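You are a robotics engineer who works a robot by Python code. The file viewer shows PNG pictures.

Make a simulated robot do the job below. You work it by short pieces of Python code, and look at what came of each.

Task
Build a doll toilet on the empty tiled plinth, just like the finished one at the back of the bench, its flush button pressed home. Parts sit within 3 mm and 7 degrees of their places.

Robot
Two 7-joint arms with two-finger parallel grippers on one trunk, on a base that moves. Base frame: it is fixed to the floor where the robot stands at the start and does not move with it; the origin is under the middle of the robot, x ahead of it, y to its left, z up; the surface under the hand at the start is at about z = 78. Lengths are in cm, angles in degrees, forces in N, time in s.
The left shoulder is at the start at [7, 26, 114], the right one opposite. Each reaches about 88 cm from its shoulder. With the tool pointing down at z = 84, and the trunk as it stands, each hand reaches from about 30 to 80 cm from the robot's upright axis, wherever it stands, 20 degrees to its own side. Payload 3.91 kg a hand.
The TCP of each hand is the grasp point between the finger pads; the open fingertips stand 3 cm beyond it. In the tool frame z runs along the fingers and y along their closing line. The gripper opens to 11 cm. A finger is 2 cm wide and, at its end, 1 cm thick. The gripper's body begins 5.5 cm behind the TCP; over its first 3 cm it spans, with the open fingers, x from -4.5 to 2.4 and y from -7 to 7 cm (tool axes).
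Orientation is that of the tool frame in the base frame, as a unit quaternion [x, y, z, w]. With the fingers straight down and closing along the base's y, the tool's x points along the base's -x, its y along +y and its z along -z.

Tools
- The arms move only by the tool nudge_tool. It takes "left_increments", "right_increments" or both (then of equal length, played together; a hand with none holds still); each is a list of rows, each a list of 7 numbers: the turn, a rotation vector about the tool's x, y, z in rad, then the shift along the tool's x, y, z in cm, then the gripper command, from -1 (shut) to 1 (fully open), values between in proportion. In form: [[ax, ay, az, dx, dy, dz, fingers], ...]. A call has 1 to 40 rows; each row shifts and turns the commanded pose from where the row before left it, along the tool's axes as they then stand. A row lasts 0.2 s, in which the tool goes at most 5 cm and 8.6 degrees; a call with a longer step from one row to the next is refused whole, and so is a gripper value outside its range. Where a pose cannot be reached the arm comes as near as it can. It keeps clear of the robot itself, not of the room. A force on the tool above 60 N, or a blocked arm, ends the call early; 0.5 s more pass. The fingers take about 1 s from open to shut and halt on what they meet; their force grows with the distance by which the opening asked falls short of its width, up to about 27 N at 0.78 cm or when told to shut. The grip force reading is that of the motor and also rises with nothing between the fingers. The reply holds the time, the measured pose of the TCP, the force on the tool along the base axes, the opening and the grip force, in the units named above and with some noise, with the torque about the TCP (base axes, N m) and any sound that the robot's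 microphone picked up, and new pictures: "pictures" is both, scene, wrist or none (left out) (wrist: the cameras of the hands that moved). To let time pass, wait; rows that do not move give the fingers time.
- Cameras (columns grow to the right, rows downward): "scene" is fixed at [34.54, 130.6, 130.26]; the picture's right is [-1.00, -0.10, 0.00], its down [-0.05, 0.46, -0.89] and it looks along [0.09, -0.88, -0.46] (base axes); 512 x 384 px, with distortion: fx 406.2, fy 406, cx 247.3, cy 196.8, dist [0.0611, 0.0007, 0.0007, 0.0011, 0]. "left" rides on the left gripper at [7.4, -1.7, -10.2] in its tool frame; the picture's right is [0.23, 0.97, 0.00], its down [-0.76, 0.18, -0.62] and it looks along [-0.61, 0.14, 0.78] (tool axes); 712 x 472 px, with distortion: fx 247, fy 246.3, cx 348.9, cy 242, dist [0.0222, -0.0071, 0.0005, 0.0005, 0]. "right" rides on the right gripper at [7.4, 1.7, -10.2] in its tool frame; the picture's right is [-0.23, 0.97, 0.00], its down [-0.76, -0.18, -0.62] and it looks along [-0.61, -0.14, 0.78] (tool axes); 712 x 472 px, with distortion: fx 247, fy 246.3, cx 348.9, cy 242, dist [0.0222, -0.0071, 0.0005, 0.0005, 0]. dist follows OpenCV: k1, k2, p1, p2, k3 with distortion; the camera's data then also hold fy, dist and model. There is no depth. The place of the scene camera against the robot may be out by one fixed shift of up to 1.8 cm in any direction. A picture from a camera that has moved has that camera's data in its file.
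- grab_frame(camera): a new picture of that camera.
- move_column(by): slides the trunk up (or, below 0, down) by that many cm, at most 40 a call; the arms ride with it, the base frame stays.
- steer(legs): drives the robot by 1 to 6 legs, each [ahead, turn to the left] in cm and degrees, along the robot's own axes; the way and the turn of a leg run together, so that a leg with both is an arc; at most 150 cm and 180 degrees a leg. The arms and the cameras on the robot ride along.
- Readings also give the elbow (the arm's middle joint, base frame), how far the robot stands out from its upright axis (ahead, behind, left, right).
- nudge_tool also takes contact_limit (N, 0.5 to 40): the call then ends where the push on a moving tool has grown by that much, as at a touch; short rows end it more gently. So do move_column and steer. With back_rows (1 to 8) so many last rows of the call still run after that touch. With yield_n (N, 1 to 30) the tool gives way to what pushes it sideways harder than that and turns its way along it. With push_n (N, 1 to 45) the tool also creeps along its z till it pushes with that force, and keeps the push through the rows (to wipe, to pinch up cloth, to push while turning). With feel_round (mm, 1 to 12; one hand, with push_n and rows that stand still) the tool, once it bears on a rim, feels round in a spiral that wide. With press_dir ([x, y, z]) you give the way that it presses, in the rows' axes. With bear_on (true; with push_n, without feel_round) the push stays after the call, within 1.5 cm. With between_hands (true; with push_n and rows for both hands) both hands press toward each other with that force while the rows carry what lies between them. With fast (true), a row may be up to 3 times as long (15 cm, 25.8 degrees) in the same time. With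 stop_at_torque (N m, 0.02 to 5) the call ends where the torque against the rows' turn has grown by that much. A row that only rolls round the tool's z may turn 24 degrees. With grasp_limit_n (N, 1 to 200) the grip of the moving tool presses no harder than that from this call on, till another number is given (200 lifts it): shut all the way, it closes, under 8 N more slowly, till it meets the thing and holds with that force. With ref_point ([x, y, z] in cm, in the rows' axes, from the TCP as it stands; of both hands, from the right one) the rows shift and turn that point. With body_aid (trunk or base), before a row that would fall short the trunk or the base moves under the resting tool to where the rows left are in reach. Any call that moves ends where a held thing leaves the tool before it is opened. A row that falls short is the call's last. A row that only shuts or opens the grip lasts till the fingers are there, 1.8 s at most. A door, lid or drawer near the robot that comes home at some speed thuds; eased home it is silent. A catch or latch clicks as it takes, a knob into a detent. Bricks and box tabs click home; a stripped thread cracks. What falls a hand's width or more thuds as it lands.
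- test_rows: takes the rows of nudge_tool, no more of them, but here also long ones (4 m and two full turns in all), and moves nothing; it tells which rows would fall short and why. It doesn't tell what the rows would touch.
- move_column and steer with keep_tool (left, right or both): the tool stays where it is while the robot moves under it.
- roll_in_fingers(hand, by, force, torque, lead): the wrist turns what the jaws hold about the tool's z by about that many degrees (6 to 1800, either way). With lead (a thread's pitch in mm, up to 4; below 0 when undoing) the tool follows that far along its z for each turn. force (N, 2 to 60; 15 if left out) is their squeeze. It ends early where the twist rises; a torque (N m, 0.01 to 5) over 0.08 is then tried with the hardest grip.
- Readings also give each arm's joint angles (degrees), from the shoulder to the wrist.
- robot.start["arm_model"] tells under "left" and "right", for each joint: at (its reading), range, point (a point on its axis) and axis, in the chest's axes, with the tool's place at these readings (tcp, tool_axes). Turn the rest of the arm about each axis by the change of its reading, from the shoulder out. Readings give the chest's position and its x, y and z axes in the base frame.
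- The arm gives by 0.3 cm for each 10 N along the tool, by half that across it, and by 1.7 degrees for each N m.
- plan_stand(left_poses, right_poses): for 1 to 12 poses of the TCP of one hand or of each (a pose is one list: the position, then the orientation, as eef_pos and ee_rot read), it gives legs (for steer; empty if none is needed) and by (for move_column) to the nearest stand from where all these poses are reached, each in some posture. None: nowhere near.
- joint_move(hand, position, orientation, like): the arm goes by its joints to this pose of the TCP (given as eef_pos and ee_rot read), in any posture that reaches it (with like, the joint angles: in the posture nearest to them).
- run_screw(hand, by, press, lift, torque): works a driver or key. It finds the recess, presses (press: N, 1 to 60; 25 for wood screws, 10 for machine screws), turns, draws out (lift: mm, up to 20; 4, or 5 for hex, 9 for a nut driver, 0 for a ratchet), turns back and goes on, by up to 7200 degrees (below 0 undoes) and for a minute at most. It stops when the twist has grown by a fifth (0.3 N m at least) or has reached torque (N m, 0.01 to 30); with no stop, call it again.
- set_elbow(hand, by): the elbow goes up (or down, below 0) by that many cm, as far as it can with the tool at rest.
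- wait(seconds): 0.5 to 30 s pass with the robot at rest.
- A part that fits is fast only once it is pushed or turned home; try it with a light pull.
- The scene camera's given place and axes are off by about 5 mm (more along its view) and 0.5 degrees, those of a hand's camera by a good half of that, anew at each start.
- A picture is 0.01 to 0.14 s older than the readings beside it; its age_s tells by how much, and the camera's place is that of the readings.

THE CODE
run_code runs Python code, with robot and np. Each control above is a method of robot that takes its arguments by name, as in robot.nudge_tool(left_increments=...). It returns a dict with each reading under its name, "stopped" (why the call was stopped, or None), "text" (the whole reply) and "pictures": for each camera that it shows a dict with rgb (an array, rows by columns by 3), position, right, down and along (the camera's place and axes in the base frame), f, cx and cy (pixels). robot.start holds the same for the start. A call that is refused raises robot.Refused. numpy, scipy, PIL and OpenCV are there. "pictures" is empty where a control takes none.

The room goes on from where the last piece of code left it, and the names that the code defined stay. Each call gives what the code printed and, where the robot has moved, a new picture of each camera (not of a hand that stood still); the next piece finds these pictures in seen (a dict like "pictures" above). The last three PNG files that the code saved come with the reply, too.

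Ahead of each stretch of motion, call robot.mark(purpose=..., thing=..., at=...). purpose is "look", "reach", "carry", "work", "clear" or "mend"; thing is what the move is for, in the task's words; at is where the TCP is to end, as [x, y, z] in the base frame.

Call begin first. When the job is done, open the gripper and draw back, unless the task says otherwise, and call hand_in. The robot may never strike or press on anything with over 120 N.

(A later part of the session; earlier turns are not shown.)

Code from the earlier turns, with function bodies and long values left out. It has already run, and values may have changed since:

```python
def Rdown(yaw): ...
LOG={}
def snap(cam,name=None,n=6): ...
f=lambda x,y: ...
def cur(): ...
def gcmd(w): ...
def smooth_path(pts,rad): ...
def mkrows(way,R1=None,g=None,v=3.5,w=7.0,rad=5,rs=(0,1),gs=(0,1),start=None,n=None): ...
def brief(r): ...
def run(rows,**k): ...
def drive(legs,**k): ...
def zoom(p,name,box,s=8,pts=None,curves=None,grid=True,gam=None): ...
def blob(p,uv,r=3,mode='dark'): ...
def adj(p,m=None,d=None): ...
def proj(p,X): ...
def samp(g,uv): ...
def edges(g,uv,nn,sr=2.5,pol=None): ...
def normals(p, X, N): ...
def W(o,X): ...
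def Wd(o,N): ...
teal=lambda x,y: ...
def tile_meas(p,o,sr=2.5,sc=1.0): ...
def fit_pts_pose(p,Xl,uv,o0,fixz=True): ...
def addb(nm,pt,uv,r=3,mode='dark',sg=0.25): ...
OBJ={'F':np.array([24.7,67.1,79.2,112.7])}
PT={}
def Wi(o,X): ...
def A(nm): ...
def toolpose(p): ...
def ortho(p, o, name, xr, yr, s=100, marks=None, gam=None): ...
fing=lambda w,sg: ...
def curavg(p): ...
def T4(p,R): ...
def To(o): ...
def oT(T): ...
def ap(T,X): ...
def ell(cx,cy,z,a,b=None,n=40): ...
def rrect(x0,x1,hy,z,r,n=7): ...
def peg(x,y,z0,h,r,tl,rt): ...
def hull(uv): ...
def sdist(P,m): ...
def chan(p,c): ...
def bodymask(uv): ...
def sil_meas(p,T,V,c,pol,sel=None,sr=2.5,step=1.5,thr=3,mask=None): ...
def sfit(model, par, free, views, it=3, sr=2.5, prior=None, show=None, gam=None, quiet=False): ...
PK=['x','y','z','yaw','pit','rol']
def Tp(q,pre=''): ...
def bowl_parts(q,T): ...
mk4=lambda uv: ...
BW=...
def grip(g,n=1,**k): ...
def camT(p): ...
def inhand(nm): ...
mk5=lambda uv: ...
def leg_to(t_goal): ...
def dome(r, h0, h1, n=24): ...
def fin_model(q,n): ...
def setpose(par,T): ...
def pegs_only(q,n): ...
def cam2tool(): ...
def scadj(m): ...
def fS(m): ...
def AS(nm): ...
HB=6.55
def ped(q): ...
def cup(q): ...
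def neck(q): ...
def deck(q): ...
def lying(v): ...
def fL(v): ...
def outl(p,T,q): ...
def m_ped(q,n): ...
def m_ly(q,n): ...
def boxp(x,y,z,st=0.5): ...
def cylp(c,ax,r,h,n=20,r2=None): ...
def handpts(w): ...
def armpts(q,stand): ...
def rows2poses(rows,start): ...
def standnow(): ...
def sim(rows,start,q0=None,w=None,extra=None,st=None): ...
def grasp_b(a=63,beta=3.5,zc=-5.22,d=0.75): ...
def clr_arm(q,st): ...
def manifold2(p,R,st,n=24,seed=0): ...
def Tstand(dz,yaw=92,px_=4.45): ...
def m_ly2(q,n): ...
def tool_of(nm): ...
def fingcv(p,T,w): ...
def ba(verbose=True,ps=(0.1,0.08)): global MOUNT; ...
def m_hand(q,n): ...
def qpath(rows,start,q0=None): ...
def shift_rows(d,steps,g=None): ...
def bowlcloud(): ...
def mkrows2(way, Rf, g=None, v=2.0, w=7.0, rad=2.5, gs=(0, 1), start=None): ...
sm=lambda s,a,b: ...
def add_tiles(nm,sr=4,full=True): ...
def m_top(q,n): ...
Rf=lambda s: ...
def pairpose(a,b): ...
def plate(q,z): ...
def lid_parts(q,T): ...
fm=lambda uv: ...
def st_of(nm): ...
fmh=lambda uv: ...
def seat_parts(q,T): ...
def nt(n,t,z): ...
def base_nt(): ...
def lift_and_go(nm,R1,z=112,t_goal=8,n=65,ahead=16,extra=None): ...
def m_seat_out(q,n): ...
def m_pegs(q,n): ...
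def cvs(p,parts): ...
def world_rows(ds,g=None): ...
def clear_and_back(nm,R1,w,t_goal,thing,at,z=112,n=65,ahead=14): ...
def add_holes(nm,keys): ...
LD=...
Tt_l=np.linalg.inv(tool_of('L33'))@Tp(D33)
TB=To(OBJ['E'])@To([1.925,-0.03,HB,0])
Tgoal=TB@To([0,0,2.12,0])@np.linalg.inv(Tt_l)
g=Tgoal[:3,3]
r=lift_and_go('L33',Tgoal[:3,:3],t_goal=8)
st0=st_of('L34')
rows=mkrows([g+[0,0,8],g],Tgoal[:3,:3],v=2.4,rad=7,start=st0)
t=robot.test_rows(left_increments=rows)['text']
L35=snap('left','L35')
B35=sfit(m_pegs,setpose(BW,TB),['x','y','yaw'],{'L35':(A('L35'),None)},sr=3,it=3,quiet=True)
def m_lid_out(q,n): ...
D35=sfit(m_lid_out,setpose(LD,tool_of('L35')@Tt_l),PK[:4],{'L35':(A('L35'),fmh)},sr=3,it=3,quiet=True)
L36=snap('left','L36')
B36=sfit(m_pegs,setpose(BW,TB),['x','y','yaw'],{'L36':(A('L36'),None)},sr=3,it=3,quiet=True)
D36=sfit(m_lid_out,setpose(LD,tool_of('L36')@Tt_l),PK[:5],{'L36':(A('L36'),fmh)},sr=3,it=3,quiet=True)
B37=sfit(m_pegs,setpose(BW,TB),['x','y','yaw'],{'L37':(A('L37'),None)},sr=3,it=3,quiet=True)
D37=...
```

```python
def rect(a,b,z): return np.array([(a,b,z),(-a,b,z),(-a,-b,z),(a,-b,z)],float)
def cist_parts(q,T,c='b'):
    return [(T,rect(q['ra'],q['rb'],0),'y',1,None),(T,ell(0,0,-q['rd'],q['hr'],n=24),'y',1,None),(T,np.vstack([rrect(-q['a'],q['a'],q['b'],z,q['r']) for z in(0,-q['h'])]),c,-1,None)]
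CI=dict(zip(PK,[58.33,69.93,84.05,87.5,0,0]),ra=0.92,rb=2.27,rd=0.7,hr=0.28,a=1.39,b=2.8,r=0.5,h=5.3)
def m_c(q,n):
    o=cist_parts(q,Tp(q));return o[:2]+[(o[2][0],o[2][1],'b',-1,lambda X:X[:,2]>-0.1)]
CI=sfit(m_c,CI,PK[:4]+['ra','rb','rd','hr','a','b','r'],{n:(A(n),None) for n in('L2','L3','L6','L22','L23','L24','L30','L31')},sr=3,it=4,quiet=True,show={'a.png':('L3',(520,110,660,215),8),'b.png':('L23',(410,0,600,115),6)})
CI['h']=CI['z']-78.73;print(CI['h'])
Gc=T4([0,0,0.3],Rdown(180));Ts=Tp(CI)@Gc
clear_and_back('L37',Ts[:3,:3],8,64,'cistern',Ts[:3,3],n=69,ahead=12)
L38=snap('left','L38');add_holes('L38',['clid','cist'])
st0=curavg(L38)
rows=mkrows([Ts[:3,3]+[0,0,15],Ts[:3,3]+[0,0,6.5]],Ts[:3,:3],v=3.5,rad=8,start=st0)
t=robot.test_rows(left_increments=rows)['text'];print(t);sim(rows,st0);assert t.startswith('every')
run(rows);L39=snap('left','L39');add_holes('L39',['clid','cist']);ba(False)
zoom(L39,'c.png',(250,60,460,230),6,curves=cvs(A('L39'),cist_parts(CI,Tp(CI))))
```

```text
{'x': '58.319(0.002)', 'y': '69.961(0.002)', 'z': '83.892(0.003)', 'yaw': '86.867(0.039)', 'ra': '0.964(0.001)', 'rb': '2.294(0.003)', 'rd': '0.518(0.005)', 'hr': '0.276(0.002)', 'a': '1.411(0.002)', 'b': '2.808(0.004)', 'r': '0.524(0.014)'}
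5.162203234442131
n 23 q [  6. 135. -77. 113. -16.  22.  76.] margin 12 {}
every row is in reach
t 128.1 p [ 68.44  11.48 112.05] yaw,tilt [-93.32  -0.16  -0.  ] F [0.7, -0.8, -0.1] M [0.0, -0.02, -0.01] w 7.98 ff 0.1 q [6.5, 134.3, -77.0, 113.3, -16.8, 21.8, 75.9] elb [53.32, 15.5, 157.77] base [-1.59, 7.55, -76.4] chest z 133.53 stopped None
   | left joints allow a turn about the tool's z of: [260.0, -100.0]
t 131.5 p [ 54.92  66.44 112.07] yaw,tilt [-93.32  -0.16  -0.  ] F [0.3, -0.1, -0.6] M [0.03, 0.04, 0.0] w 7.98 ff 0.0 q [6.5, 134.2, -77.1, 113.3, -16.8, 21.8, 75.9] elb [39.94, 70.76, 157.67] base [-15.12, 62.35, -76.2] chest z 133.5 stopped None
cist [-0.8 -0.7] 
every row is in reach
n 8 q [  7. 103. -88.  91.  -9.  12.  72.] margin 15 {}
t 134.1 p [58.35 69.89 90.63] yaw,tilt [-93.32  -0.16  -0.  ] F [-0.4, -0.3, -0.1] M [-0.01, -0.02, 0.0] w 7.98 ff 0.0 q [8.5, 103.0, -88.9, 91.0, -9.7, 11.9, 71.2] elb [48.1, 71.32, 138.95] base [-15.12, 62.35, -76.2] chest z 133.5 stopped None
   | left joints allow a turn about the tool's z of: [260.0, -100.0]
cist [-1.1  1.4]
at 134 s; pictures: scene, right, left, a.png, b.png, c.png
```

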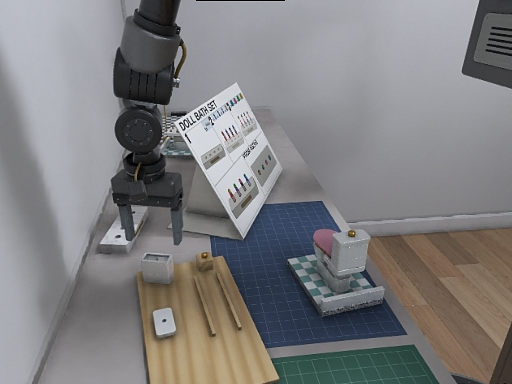

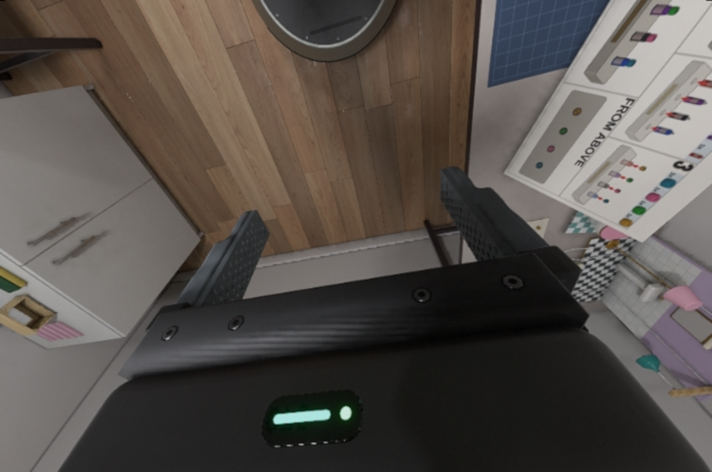

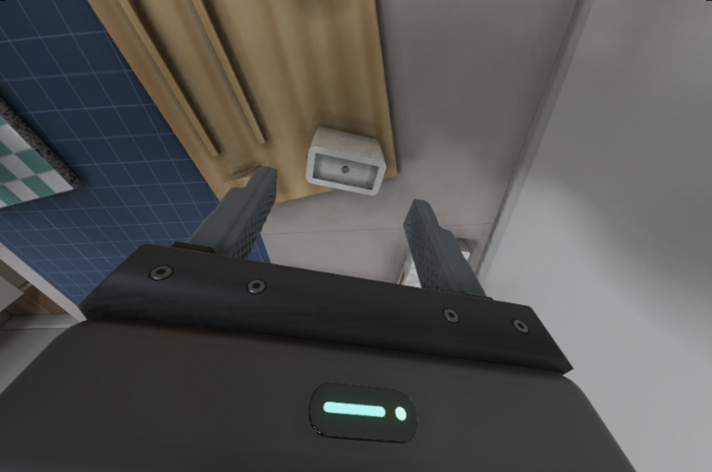

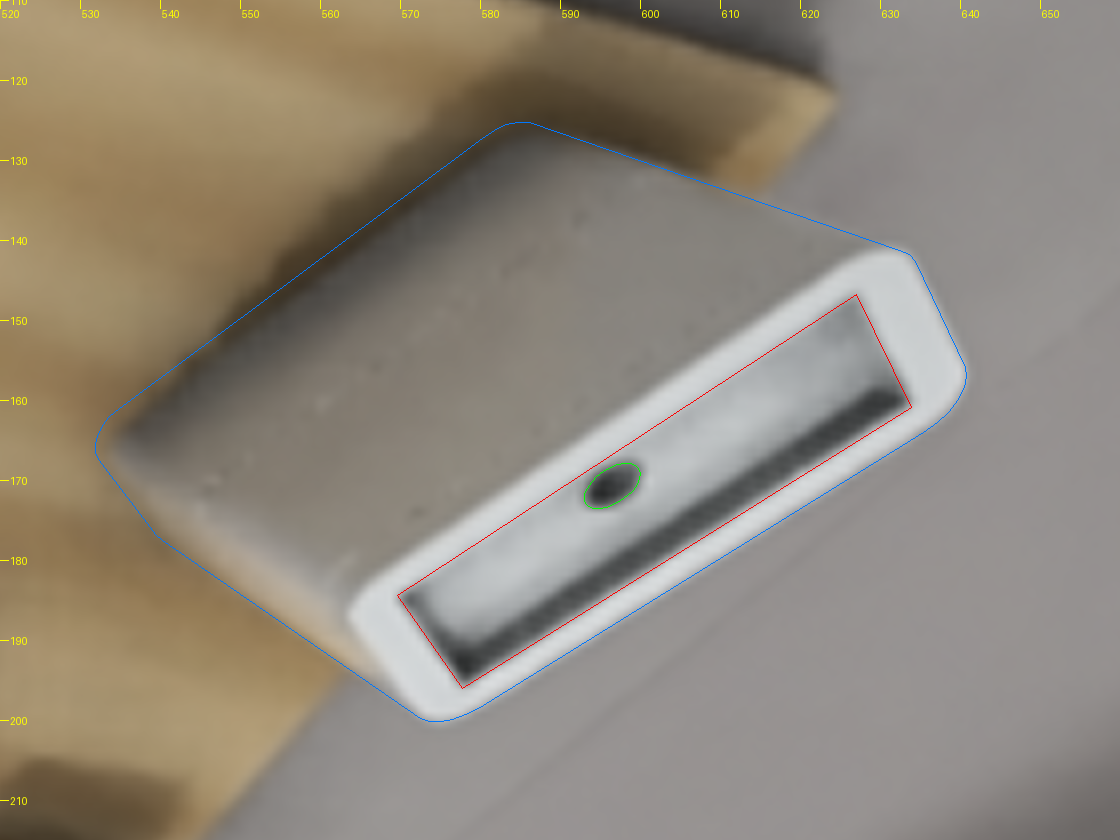

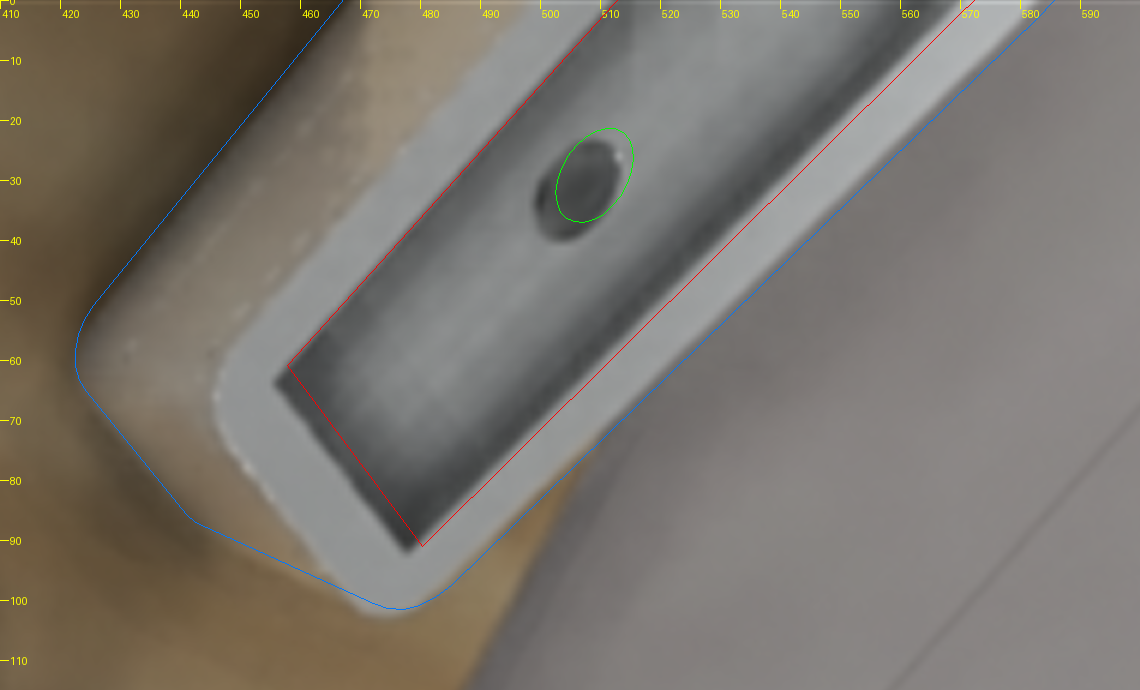

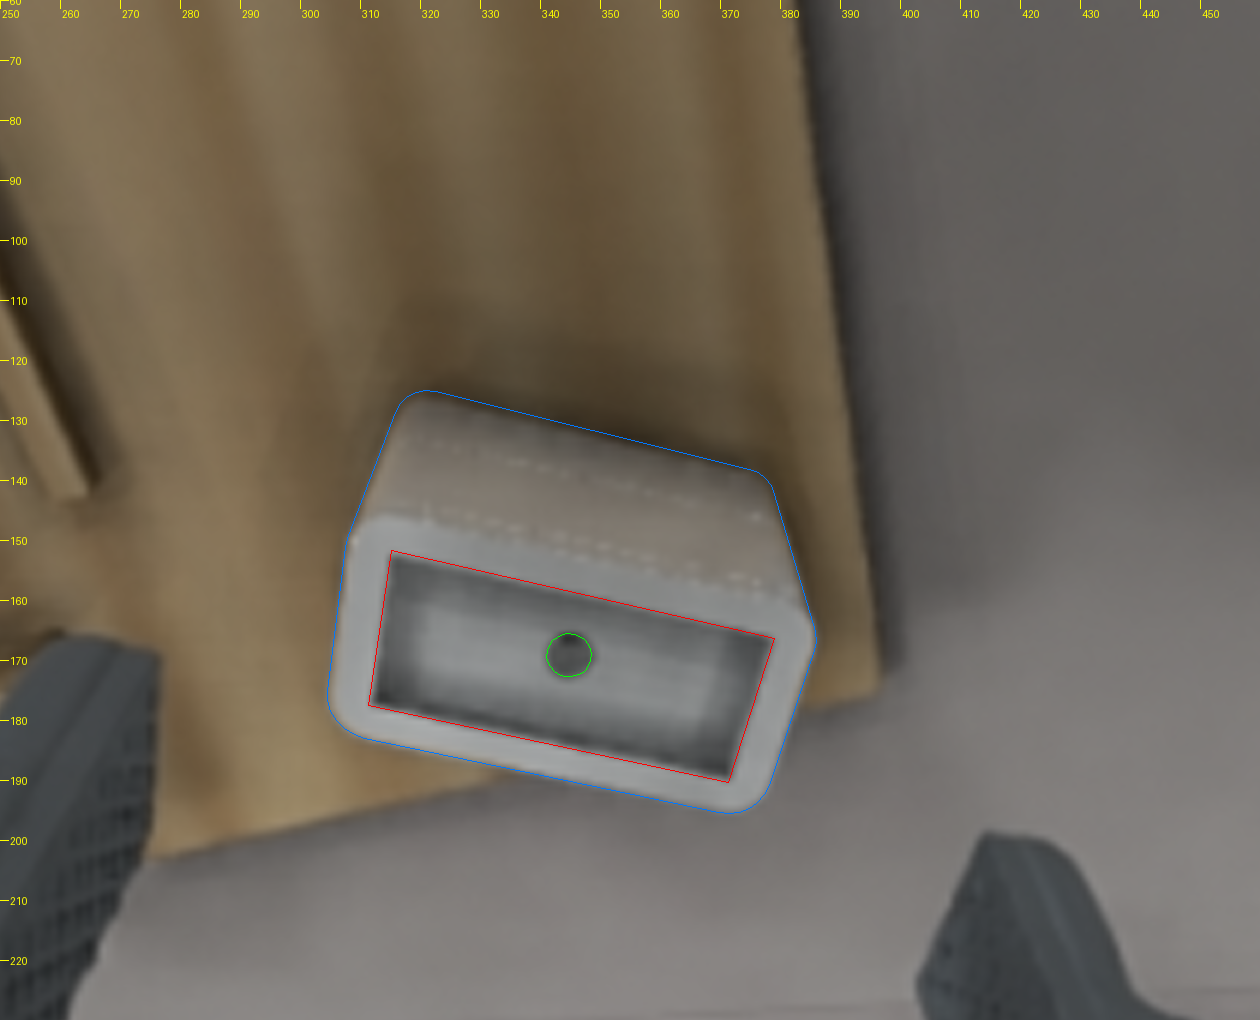

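```python
C39=sfit(m_c,CI,['x','y','yaw'],{'L39':(A('L39'),None)},sr=3,it=3,quiet=True)
Ts=Tp(C39)@Gc
rows=mkrows([Ts[:3,3]+[0,0,3.5],Ts[:3,3]],Ts[:3,:3],g=gcmd(6.9),v=1.8,start=st_of('L39'))
run(rows+[[0,0,0,0,0,0,gcmd(w)] for w in(6.5,6.0,5.4)]+[[0,0,0,0,0,0,-1.0]])
L40=snap('left','L40')
def m_ch(q,n):
    T=Tp(q);o=cist_parts(q,T);return o[:2]+[(T,rrect(-q['a'],q['a'],q['b'],-0.02,q['r']),'b',-1,lambda X:(X[:,0]<-1.2)|(np.abs(X[:,1])>2.7))]
C40=sfit(m_ch,setpose(CI,tool_of('L40')@np.linalg.inv(Gc)),PK[:4],{'L40':(A('L40'),None)},sr=5,it=5,show={'a.png':('L40',(250,110,450,290),6)})
Tt_c=np.linalg.inv(tool_of('L40'))@Tp(C40);print(np.linalg.inv(Tt_c)[:3,3])
```

```text
{'x': '58.323(0.004)', 'y': '69.977(0.003)', 'yaw': '87.453(0.123)'}
t 137.2 p [58.23 70.07 84.3 ] yaw,tilt [-92.43   0.24   0.25] F [-0.7, 0.4, 1.0] M [-0.03, -0.02, -0.02] w 5.57 ff 26.7 q [7.7, 93.5, -90.2, 82.0, -8.1, 11.6, 72.2] elb [48.88, 70.57, 132.59] base [-15.12, 62.34, -76.2] chest z 133.5 stopped None
   | left joints allow a turn about the tool's z of: [240.0, -100.0]
   L40 0 146 med -0.07 sd 0.17
   L40 1 20 med 0.44 sd 0.33
   L40 2 100 med 0.10 sd 0.38
{'x': '58.357(0.002)', 'y': '69.794(0.006)', 'z': '83.699(0.009)', 'yaw': '87.258(0.074)'}
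[0.22 0.02 0.54]
at 137 s; pictures: scene, left, a.png
```

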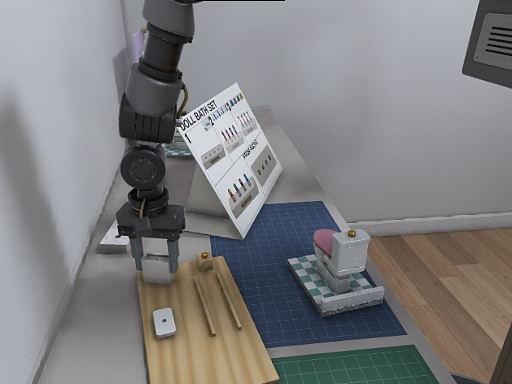

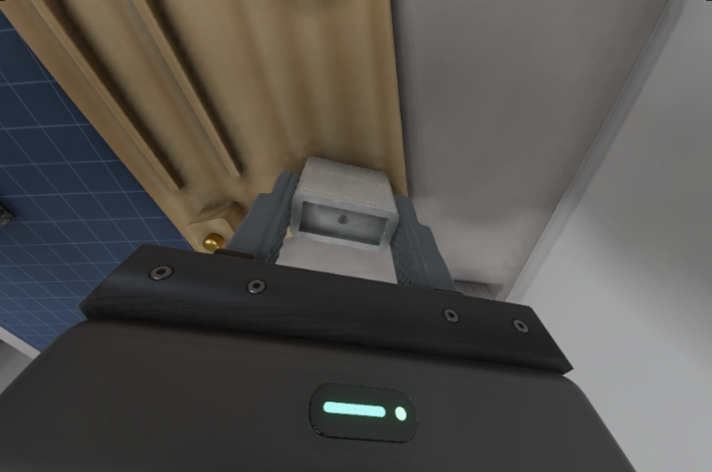

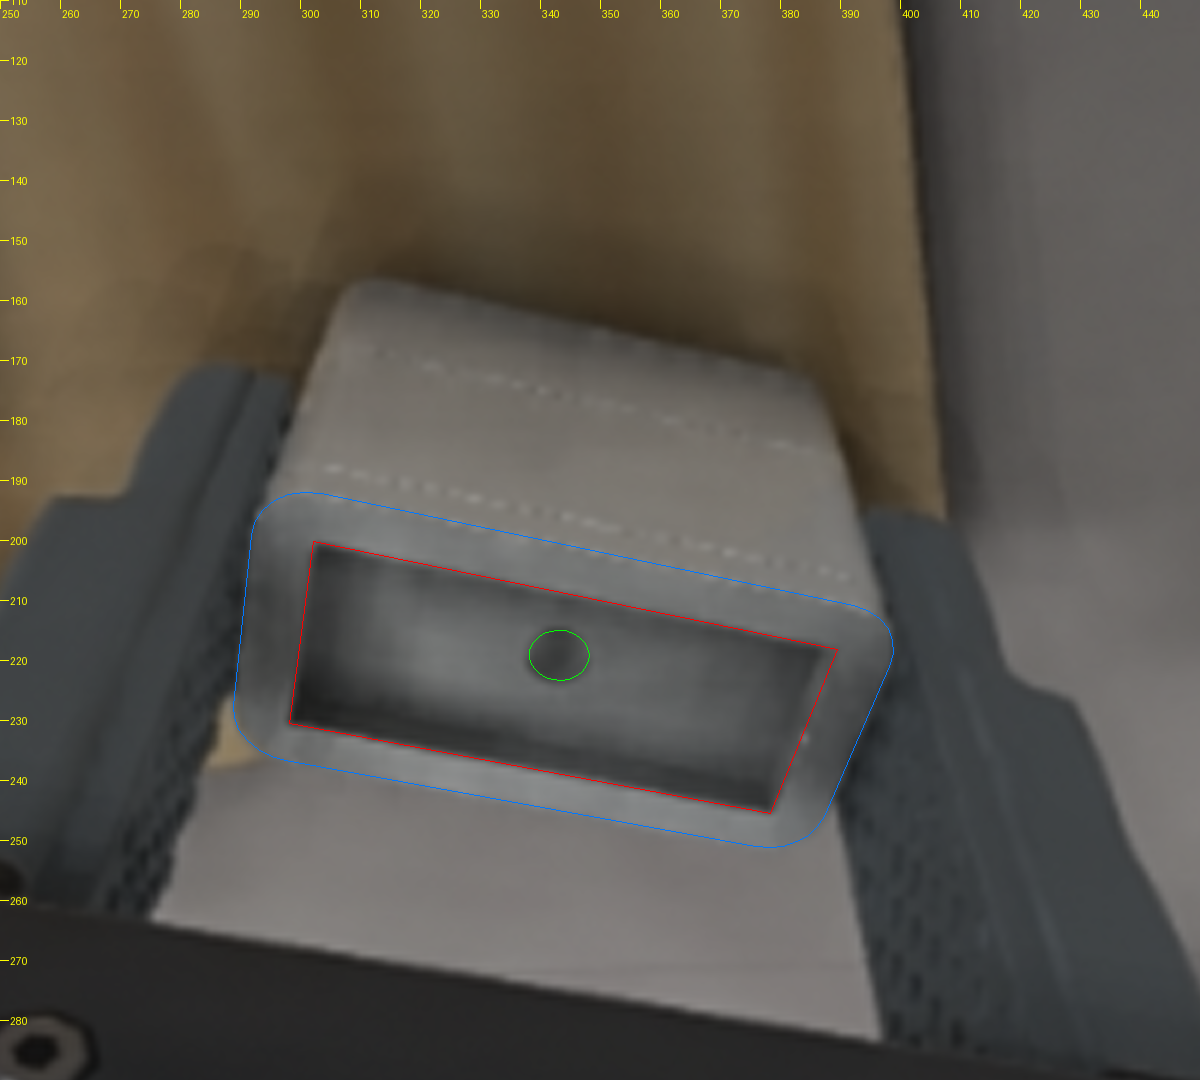

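```python
vs=['L3','L6','L22','L24','L30','L31','L38','L39','L40']
q0=dict(CI,yaw=87.3,dyaw=0.0);pri={'b':0.01}
q0['b']=2.795
for n in vs:
    for k in'xyz': q0[n+k]=0.0;pri[n+k]=0.07 if n in('L39','L40','L38') else 0.05
pri['L40x']=0.15
def Tv(q,n): return To([q['x']+q[n+'x'],q['y']+q[n+'y'],q['z']+q[n+'z'],q['yaw']+(q['dyaw'] if n=='L40' else 0)])
def m_cj(q,n):
    T=Tv(q,n);o=cist_parts(q,T)
    out=o[:2]+[(T,o[2][1],'b',-1,(lambda X:(X[:,2]>-0.1)&(X[:,0]<-1.2)) if n=='L40' else (lambda X:X[:,2]>-0.1))]
    if n in('L39','L40','L3','L24'): out.append((T,o[2][1],'br',-1,lambda X:X[:,2]<-4))
    return out
CJ=sfit(m_cj,q0,PK[:4]+['dyaw','ra','rb','rd','hr','a','b','r','h']+[n+k for n in vs for k in'xyz'],{n:(A(n),None) for n in vs},sr=4,it=3,quiet=True,prior=pri,show={'a.png':('L40',(250,110,450,290),6)})
CI.update({k:CJ[k] for k in('ra','rb','rd','hr','a','b','r','h')})
Tt_c=np.linalg.inv(tool_of('L40'))@Tv(CJ,'L40');print(np.linalg.inv(Tt_c)[:3,3])
```

```text
{'x': '58.314(0.012)', 'y': '69.942(0.013)', 'z': '83.855(0.032)', 'yaw': '86.943(0.028)', 'dyaw': '0.494(0.070)', 'ra': '0.958(0.001)', 'rb': '2.299(0.003)', 'rd': '0.498(0.003)', 'hr': '0.301(0.001)', 'a': '1.407(0.002)', 'b': '2.801(0.004)', 'r': '0.558(0.008)', 'h': '5.015(0.009)', 'L3x': '0.009(0.014)', 'L3y': '0.020(0.027)', 'L3z': '0.012(0.022)', 'L6x': '-0.006(0.013)', 'L6y': '0.008(0.015)', 'L6z': '-0.001(0.024)', 'L22x': '-0.003(0.013)', 'L22y': '0.007(0.013)', 'L22z': '0.008(0.025)', 'L24x': '-0.052(0.013)', 'L24y': '-0.017(0.013)', 'L24z': '0.018(0.025)', 'L30x': '0.011(0.013)', 'L30y': '0.016(0.013)', 'L30z': '0.007(0.024)', 'L31x': '-0.105(0.017)', 'L31y': '-0.072(0.024)', 'L31z': '-0.099(0.028)', 'L38x': '0.015(0.014)', 'L38y': '0.001(0.013)', 'L38z': '-0.011(0.034)', 'L39x': '0.016(0.012)', 'L39y':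 '-0.012(0.014)', 'L39z': '-0.065(0.025)', 'L40x': '0.045(0.013)', 'L40y': '-0.140(0.014)', 'L40z': '-0.153(0.025)'}
[0.21 0.02 0.53]
at 137 s; pictures: a.png
```

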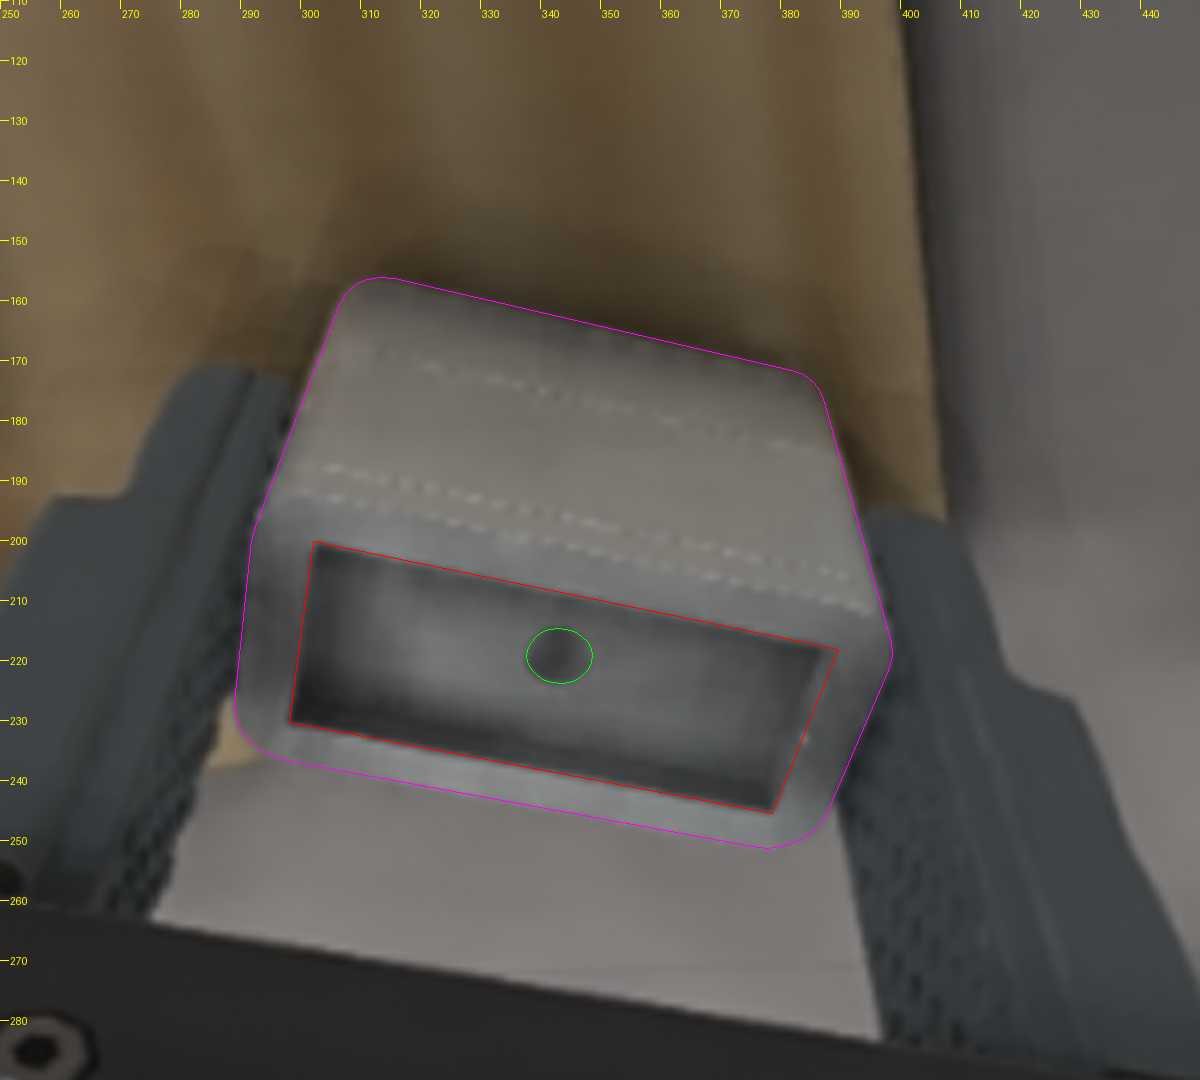

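```python
TB=To(OBJ['E'])@To([1.92,-0.035,HB,-0.03])
Tgoal=TB@To([BW['pgx'],0,CI['h']+1.6,0])@np.linalg.inv(Tt_c);g=Tgoal[:3,3];print(g)
robot.mark(purpose='carry',thing='cistern',at=[float(v) for v in g-[0,0,1.6]])
cheld=ap(Tt_c,boxp((-1.4,1.4),(-2.8,2.8),(-5,0)))
r=lift_and_go('L40',Tgoal[:3,:3],z=114.5,t_goal=6,n=69,ahead=13,extra=cheld)
assert r['stopped'] is None and r['left_grip_width']>5
L41=snap('left','L41');add_tiles('L41',full=False);st0=st_of('L41')
rows=mkrows([g+[0,0,8],g],Tgoal[:3,:3],v=2.4,rad=7,start=st0);sim(rows,st0,w=5.6,extra=cheld)
t=robot.test_rows(left_increments=rows)['text'];print(t);assert t.startswith('every')
```

```text
[74.11  0.21 93.09]
n 19 q [ -3. 139. -77. 112.  -6.  26.  -4.] margin 8 {'held-bench': (4.3, 0)}
every row is in reach
t 142.0 p [ 55.46  65.52 114.5 ] yaw,tilt [-177.13   -0.22    0.46] F [0.5, -0.6, -1.7] M [0.0, 0.0, -0.01] w 5.57 ff 26.8 q [-4.3, 138.7, -77.2, 112.7, -5.0, 25.7, -3.5] elb [38.8, 65.3, 159.92] base [-15.12, 62.34, -76.2] chest z 133.6 stopped None
   | left joints allow a turn about the tool's z of: [180.0, -180.0]
t 145.2 p [ 69.5    9.56 114.39] yaw,tilt [-176.68    0.01    0.46] F [0.1, 0.4, -1.1] M [0.03, 0.04, -0.02] w 5.57 ff 27.1 q [-4.3, 138.6, -77.2, 112.6, -5.0, 25.7, -3.4] elb [52.97, 9.66, 159.89] base [-1.21, 5.83, -75.9] chest z 133.56 stopped None
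L41 tiles 58 of 62 rms 0.09 D [ 0.01  0.07 -0.    0.04  0.   -0.02]
n 13 q [-36. 108. -35.  90. -18.  14.  -1.] margin 9 {'body-lamp': (3.3, 12)}
every row is in reach
at 145 s; pictures: scene, right, left
```

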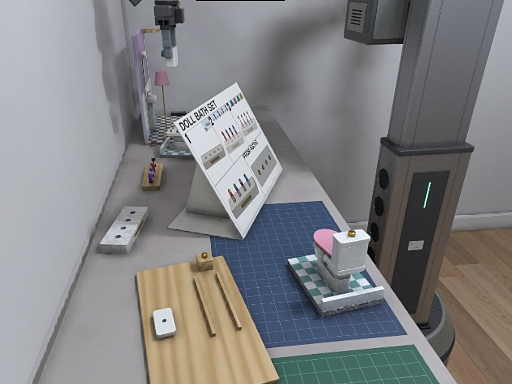

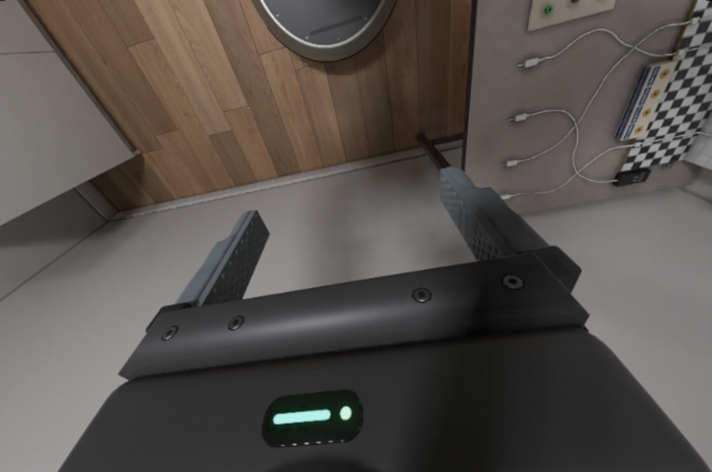

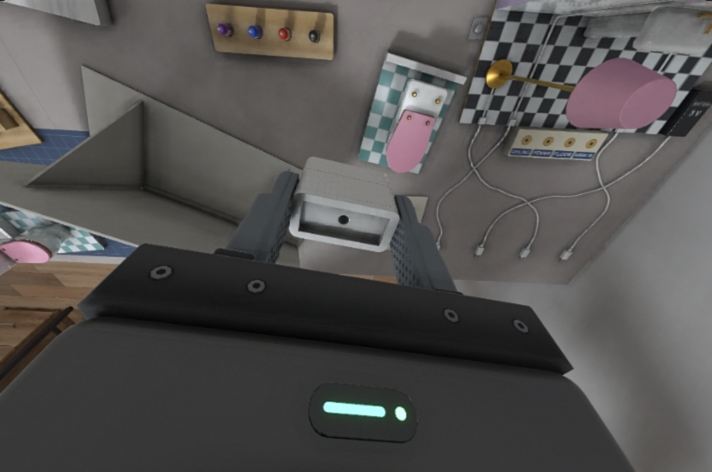

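```python
run(rows)
L42=snap('left','L42');add_tiles('L42',full=False)
C42=sfit(m_ch,setpose(CI,tool_of('L42')@Tt_c),PK[:4],{'L42':(A('L42'),None)},sr=3,it=3,quiet=True)
print('cistern in bowl',oT(np.linalg.inv(TB)@Tp(C42)@To([0,0,-CI['h'],0])),oT(np.linalg.inv(TB)@tool_of('L42')@Tt_c@To([0,0,-CI['h'],0])))
zoom(L42,'a.png',(265,95,435,265),7,curves=cvs(A('L42'),cist_parts(CI,tool_of('L42')@Tt_c)+[(TB,deck(BW))]+bowl_parts(BW,TB)[2:4]))
zoom(L42,'b.png',(265,95,435,265),7)
```

```text
t 148.3 p [74.12  0.48 93.16] yaw,tilt [-177.14   -0.11    0.12] F [0.5, 0.4, -1.1] M [0.02, 0.01, 0.01] w 5.57 ff 26.9 q [-34.1, 107.5, -35.5, 90.0, -19.2, 14.1, -1.2] elb [63.04, 7.17, 140.06] base [-1.33, 6.2, -76.2] chest z 133.51 stopped None
   | left joints allow a turn about the tool's z of: [190.0, -180.0]
L42 tiles 28 of 29 rms 0.07 D [ 0.   -0.    0.02  0.01 -0.01  0.  ]
{'x': '73.935(0.006)', 'y': '0.486(0.003)', 'z': '92.681(0.009)', 'yaw': '2.750(0.074)'}
cistern in bowl [ 2.79  0.28  1.73  0.17 -0.11 -0.14] [ 2.75  0.27  1.66  0.25 -0.11 -0.14]
at 148 s; pictures: scene, right, left, a.png, b.png
```

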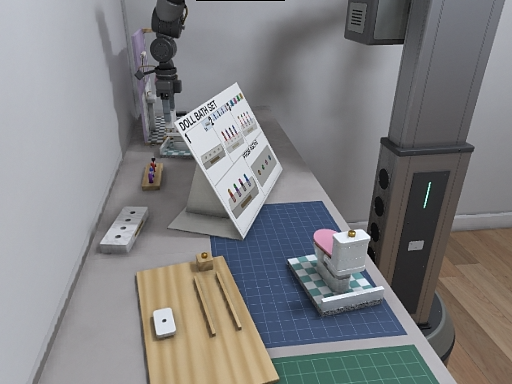

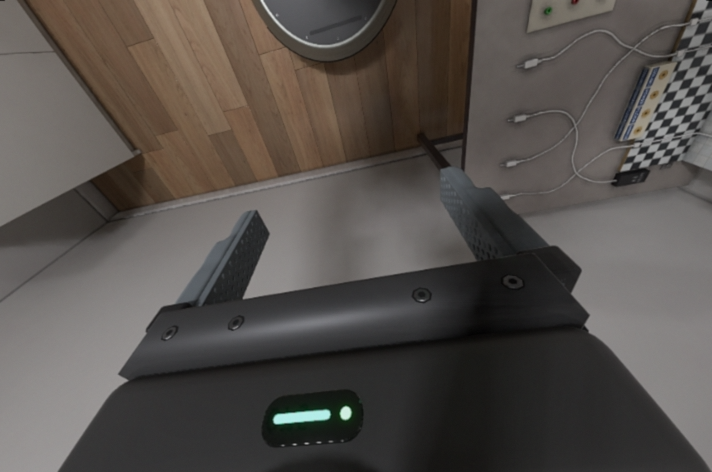

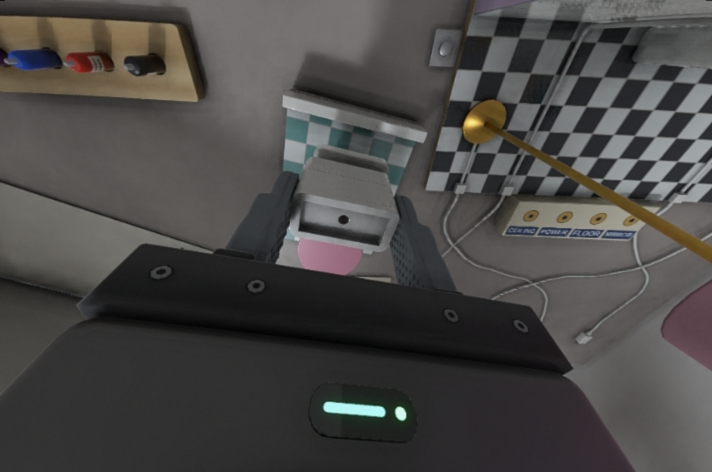

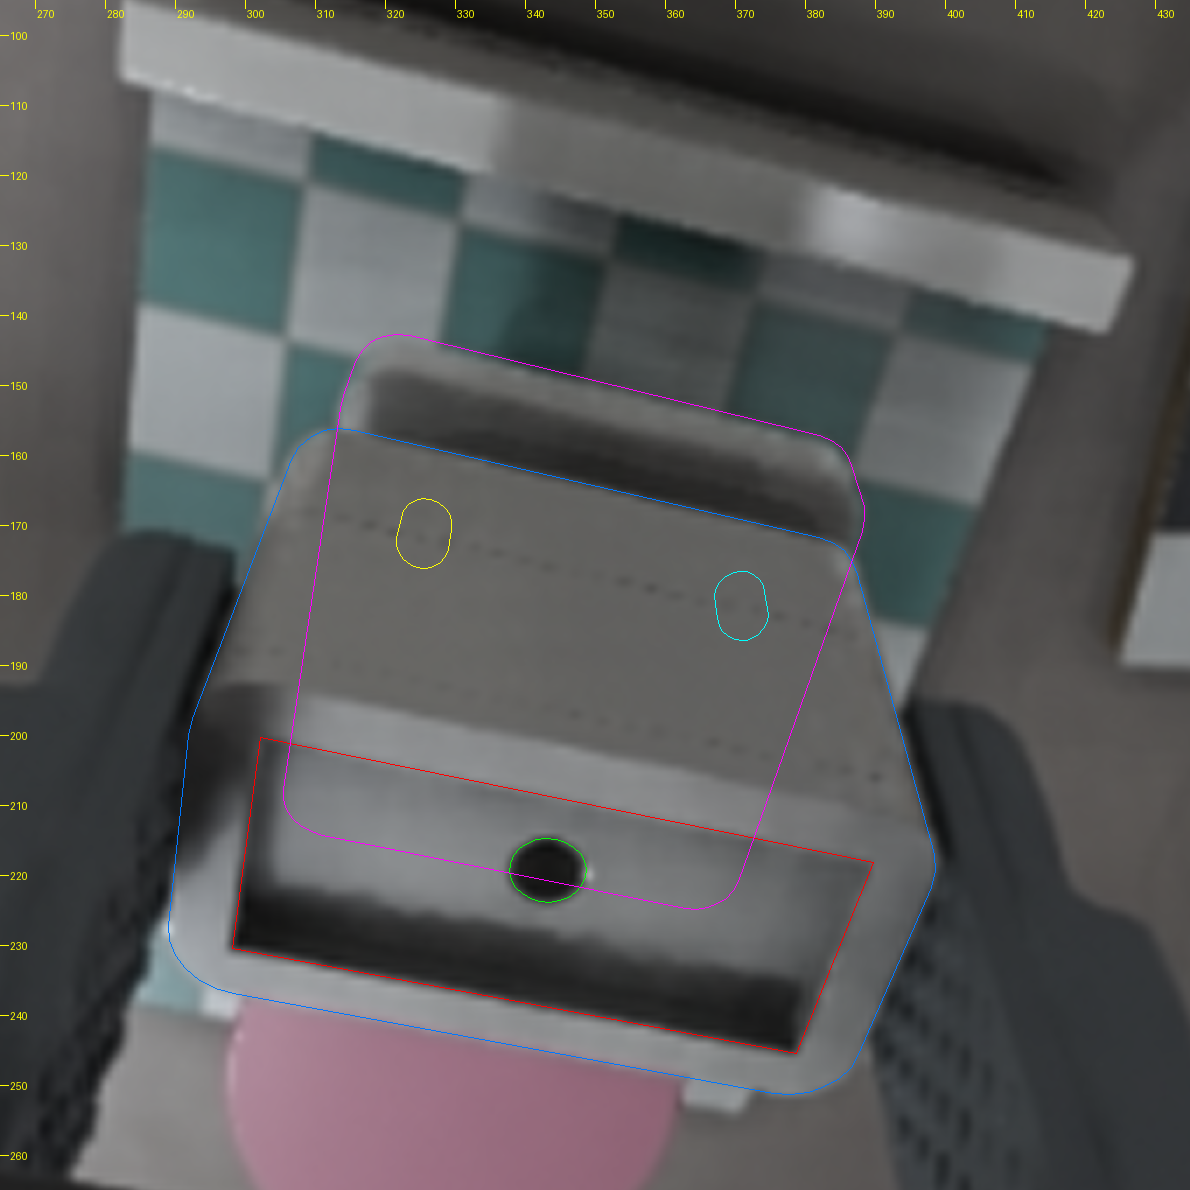

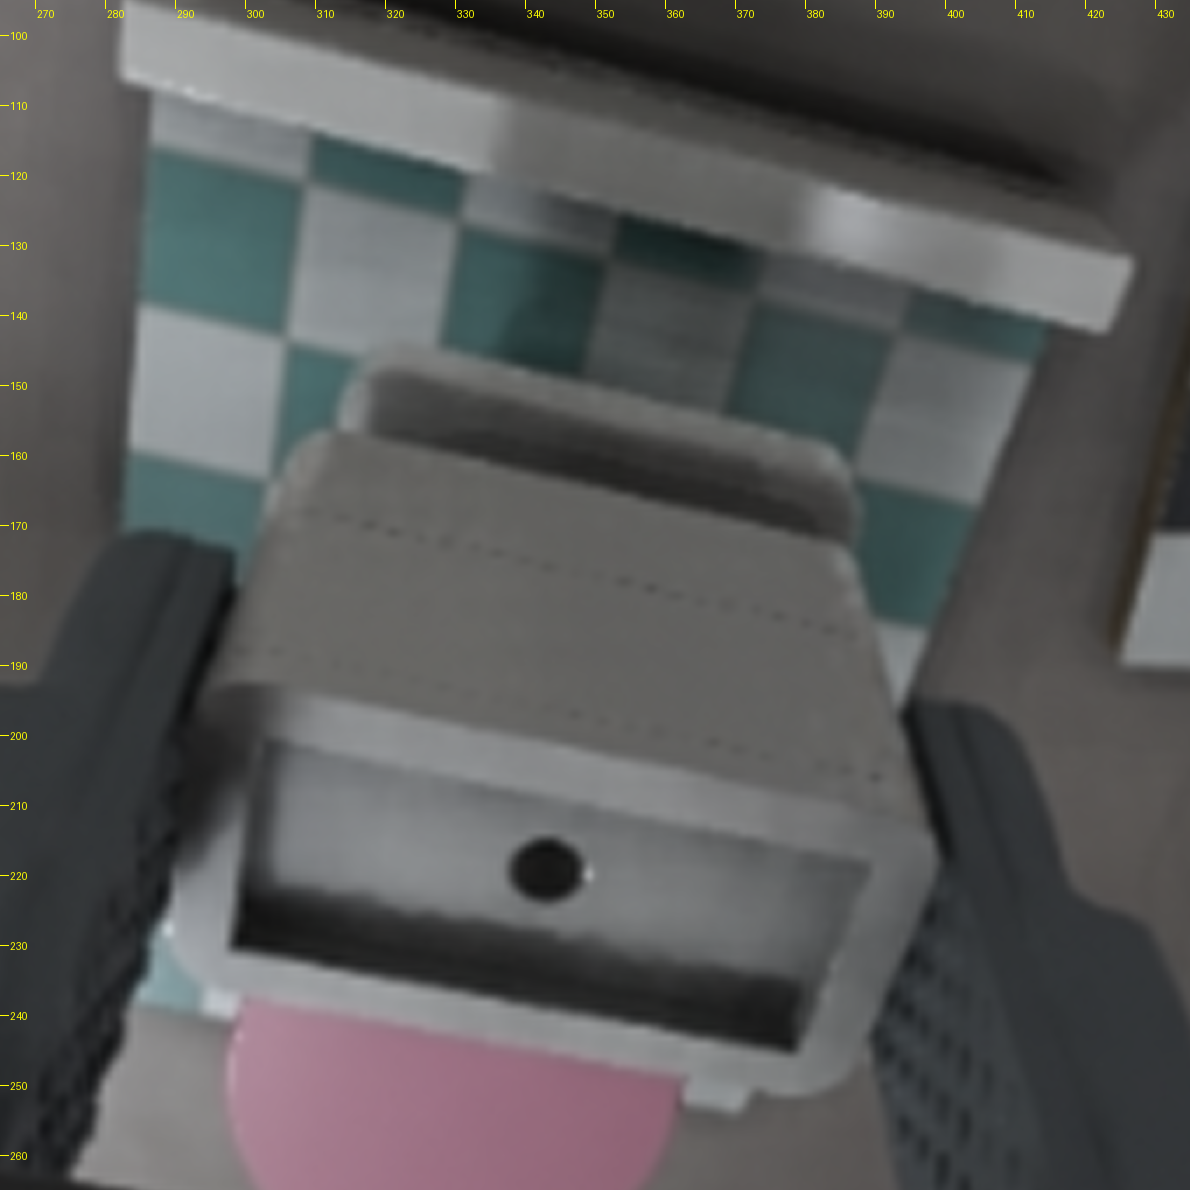

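```python
d=TB[:3,:3]@np.array([-0.035,-0.275,0])
run(world_rows([d*0.6+[0,0,-0.2],d*0.4+[0,0,-0.25],(0,0,-0.25),(0,0,-0.22),(0,0,-0.2),(0,0,-0.2),(0,0,-0.17),(0,0,-0.15),(0,0,-0.12),(0,0,-0.1)]),contact_limit=5)
L43=snap('left','L43');add_tiles('L43',full=False)
C43=sfit(m_ch,setpose(CI,tool_of('L43')@Tt_c),PK[:4],{'L43':(A('L43'),None)},sr=3,it=3,quiet=True)
print('cistern in bowl',oT(np.linalg.inv(TB)@Tp(C43)@To([0,0,-CI['h'],0])),oT(np.linalg.inv(TB)@tool_of('L43')@Tt_c@To([0,0,-CI['h'],0])))
zoom(L43,'a.png',(265,95,435,265),7)
```

```text
t 151.1 p [74.08  0.05 91.38] yaw,tilt [-177.25   -0.11    0.23] F [-0.4, -0.3, -0.3] M [0.02, 0.01, 0.02] w 5.57 ff 26.8 q [-40.4, 105.4, -28.5, 87.8, -20.4, 13.3, -1.9] elb [63.53, 7.21, 138.59] base [-1.33, 6.2, -76.2] chest z 133.69 stopped stopped in row 10 (left hand): the force on the tool changed by as much as was asked; the commanded pose now lies on the row's line, as far along as the tool got
   | left joints allow a turn about the tool's z of: [190.0, -180.0]
   | stopped in row 10 (left hand): the force on the tool changed by as much as was asked; the commanded pose now lies on the row's line, as far along as the tool got
L43 tiles 23 of 23 rms 0.13 D [-0.03 -0.    0.03  0.01  0.03  0.02]
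{'x': '73.899(0.006)', 'y': '0.121(0.003)', 'z': '90.984(0.009)', 'yaw': '2.736(0.074)'}
cistern in bowl [ 2.74 -0.07  0.03  0.15 -0.12 -0.08] [ 2.71 -0.09 -0.03  0.29 -0.12 -0.08]
at 151 s; pictures: scene, left, a.png
```

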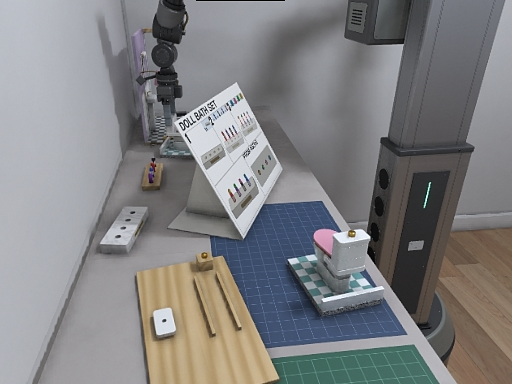

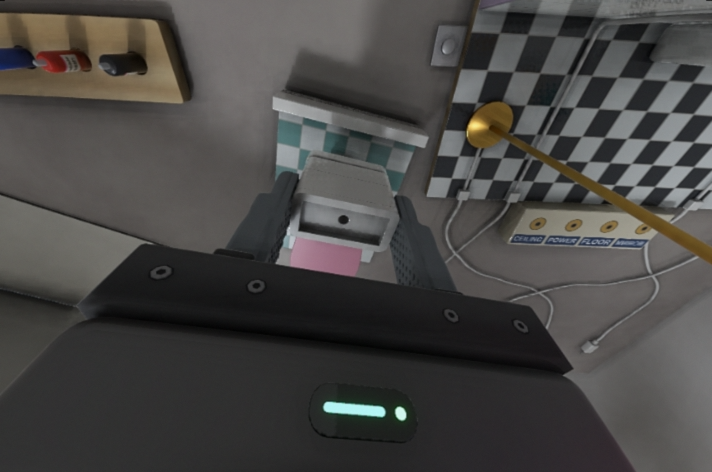

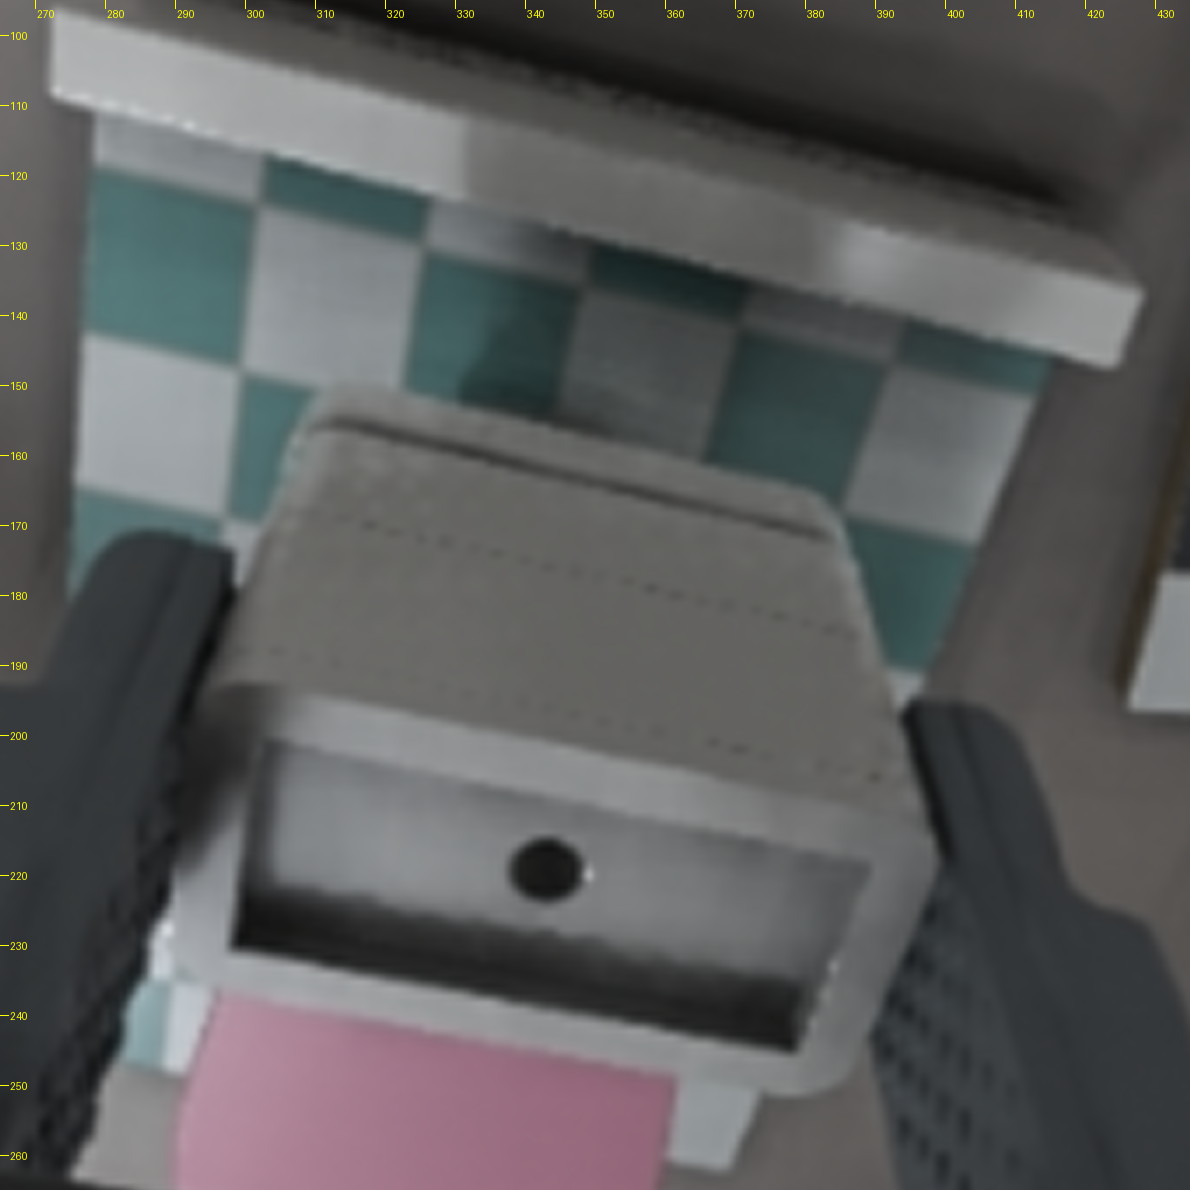

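```python
robot.mark(purpose='clear',thing='cistern',at=[68,9,112])
run([[0,0,0,0,0,0,gcmd(w)] for w in(5.3,6.0,7.0)])
L44=snap('left','L44');add_tiles('L44',full=False)
C44=sfit(m_ch,C43,PK[:4],{'L44':(A('L44'),None)},sr=3,it=3,quiet=True)
print('cistern in bowl',oT(np.linalg.inv(TB)@Tp(C44)@To([0,0,-CI['h'],0])))
def clid_parts(q,T): return [(T,ell(0,0,0,q['hr'],n=24),'y',1,None),(T,np.vstack([rrect(-q['a'],q['a'],q['b'],z,q['r']) for z in(-0.06,-q['t'])]),'br',-1,None)]
CL=dict(zip(PK,[53.68,81.97,79.95,24,0,0]),hr=0.33,a=1.6,b=2.95,r=0.55,t=0.6)
vs=['L1','L2','L3','L4','L5','L6','L22','L30','L31','L32']
VC={n:(A(n),None) for n in vs};VC['S0']=(AS('S0'),lambda uv:~((uv[:,0]>165)&(uv[:,1]>327)))
CL=sfit(lambda q,n:clid_parts(q,Tp(q)),CL,PK[:4]+['hr','a','b','r','t'],VC,sr=3.5,it=4,quiet=True,show={'a.png':('L5',(455,115,585,205),9),'b.png':('S0',(142,300,186,346),20)})
zoom(LOG['S2'],'c.png',(142,300,186,346),20,gam=(30,220))
```

```text
t 152.3 p [74.01  0.02 91.33] yaw,tilt [-177.71   -0.34    0.24] F [-0.6, 0.7, -0.5] M [0.02, 0.02, 0.02] w 6.96 ff 0.1 q [-40.6, 105.3, -28.2, 87.8, -20.5, 13.3, -2.4] elb [63.51, 7.18, 138.22] base [-1.33, 6.2, -76.2] chest z 133.69 stopped None
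   | left joints allow a turn about the tool's z of: [190.0, -180.0]
L44 tiles 26 of 26 rms 0.12 D [ 0.03  0.01  0.01  0.03 -0.17 -0.06]
{'x': '73.909(0.007)', 'y': '0.124(0.003)', 'z': '90.978(0.009)', 'yaw': '2.249(0.074)'}
cistern in bowl [ 2.75 -0.07  0.02 -0.33 -0.12 -0.08]
{'x': '53.678(0.001)', 'y': '81.957(0.002)', 'z': '79.921(0.005)', 'yaw': '23.881(0.013)', 'hr': '0.368(0.003)', 'a': '1.600(0.001)', 'b': '2.958(0.002)', 'r': '0.619(0.000)', 't': '0.060(0.006)'}
at 152 s; pictures: scene, left, a.png, b.png, c.png
```

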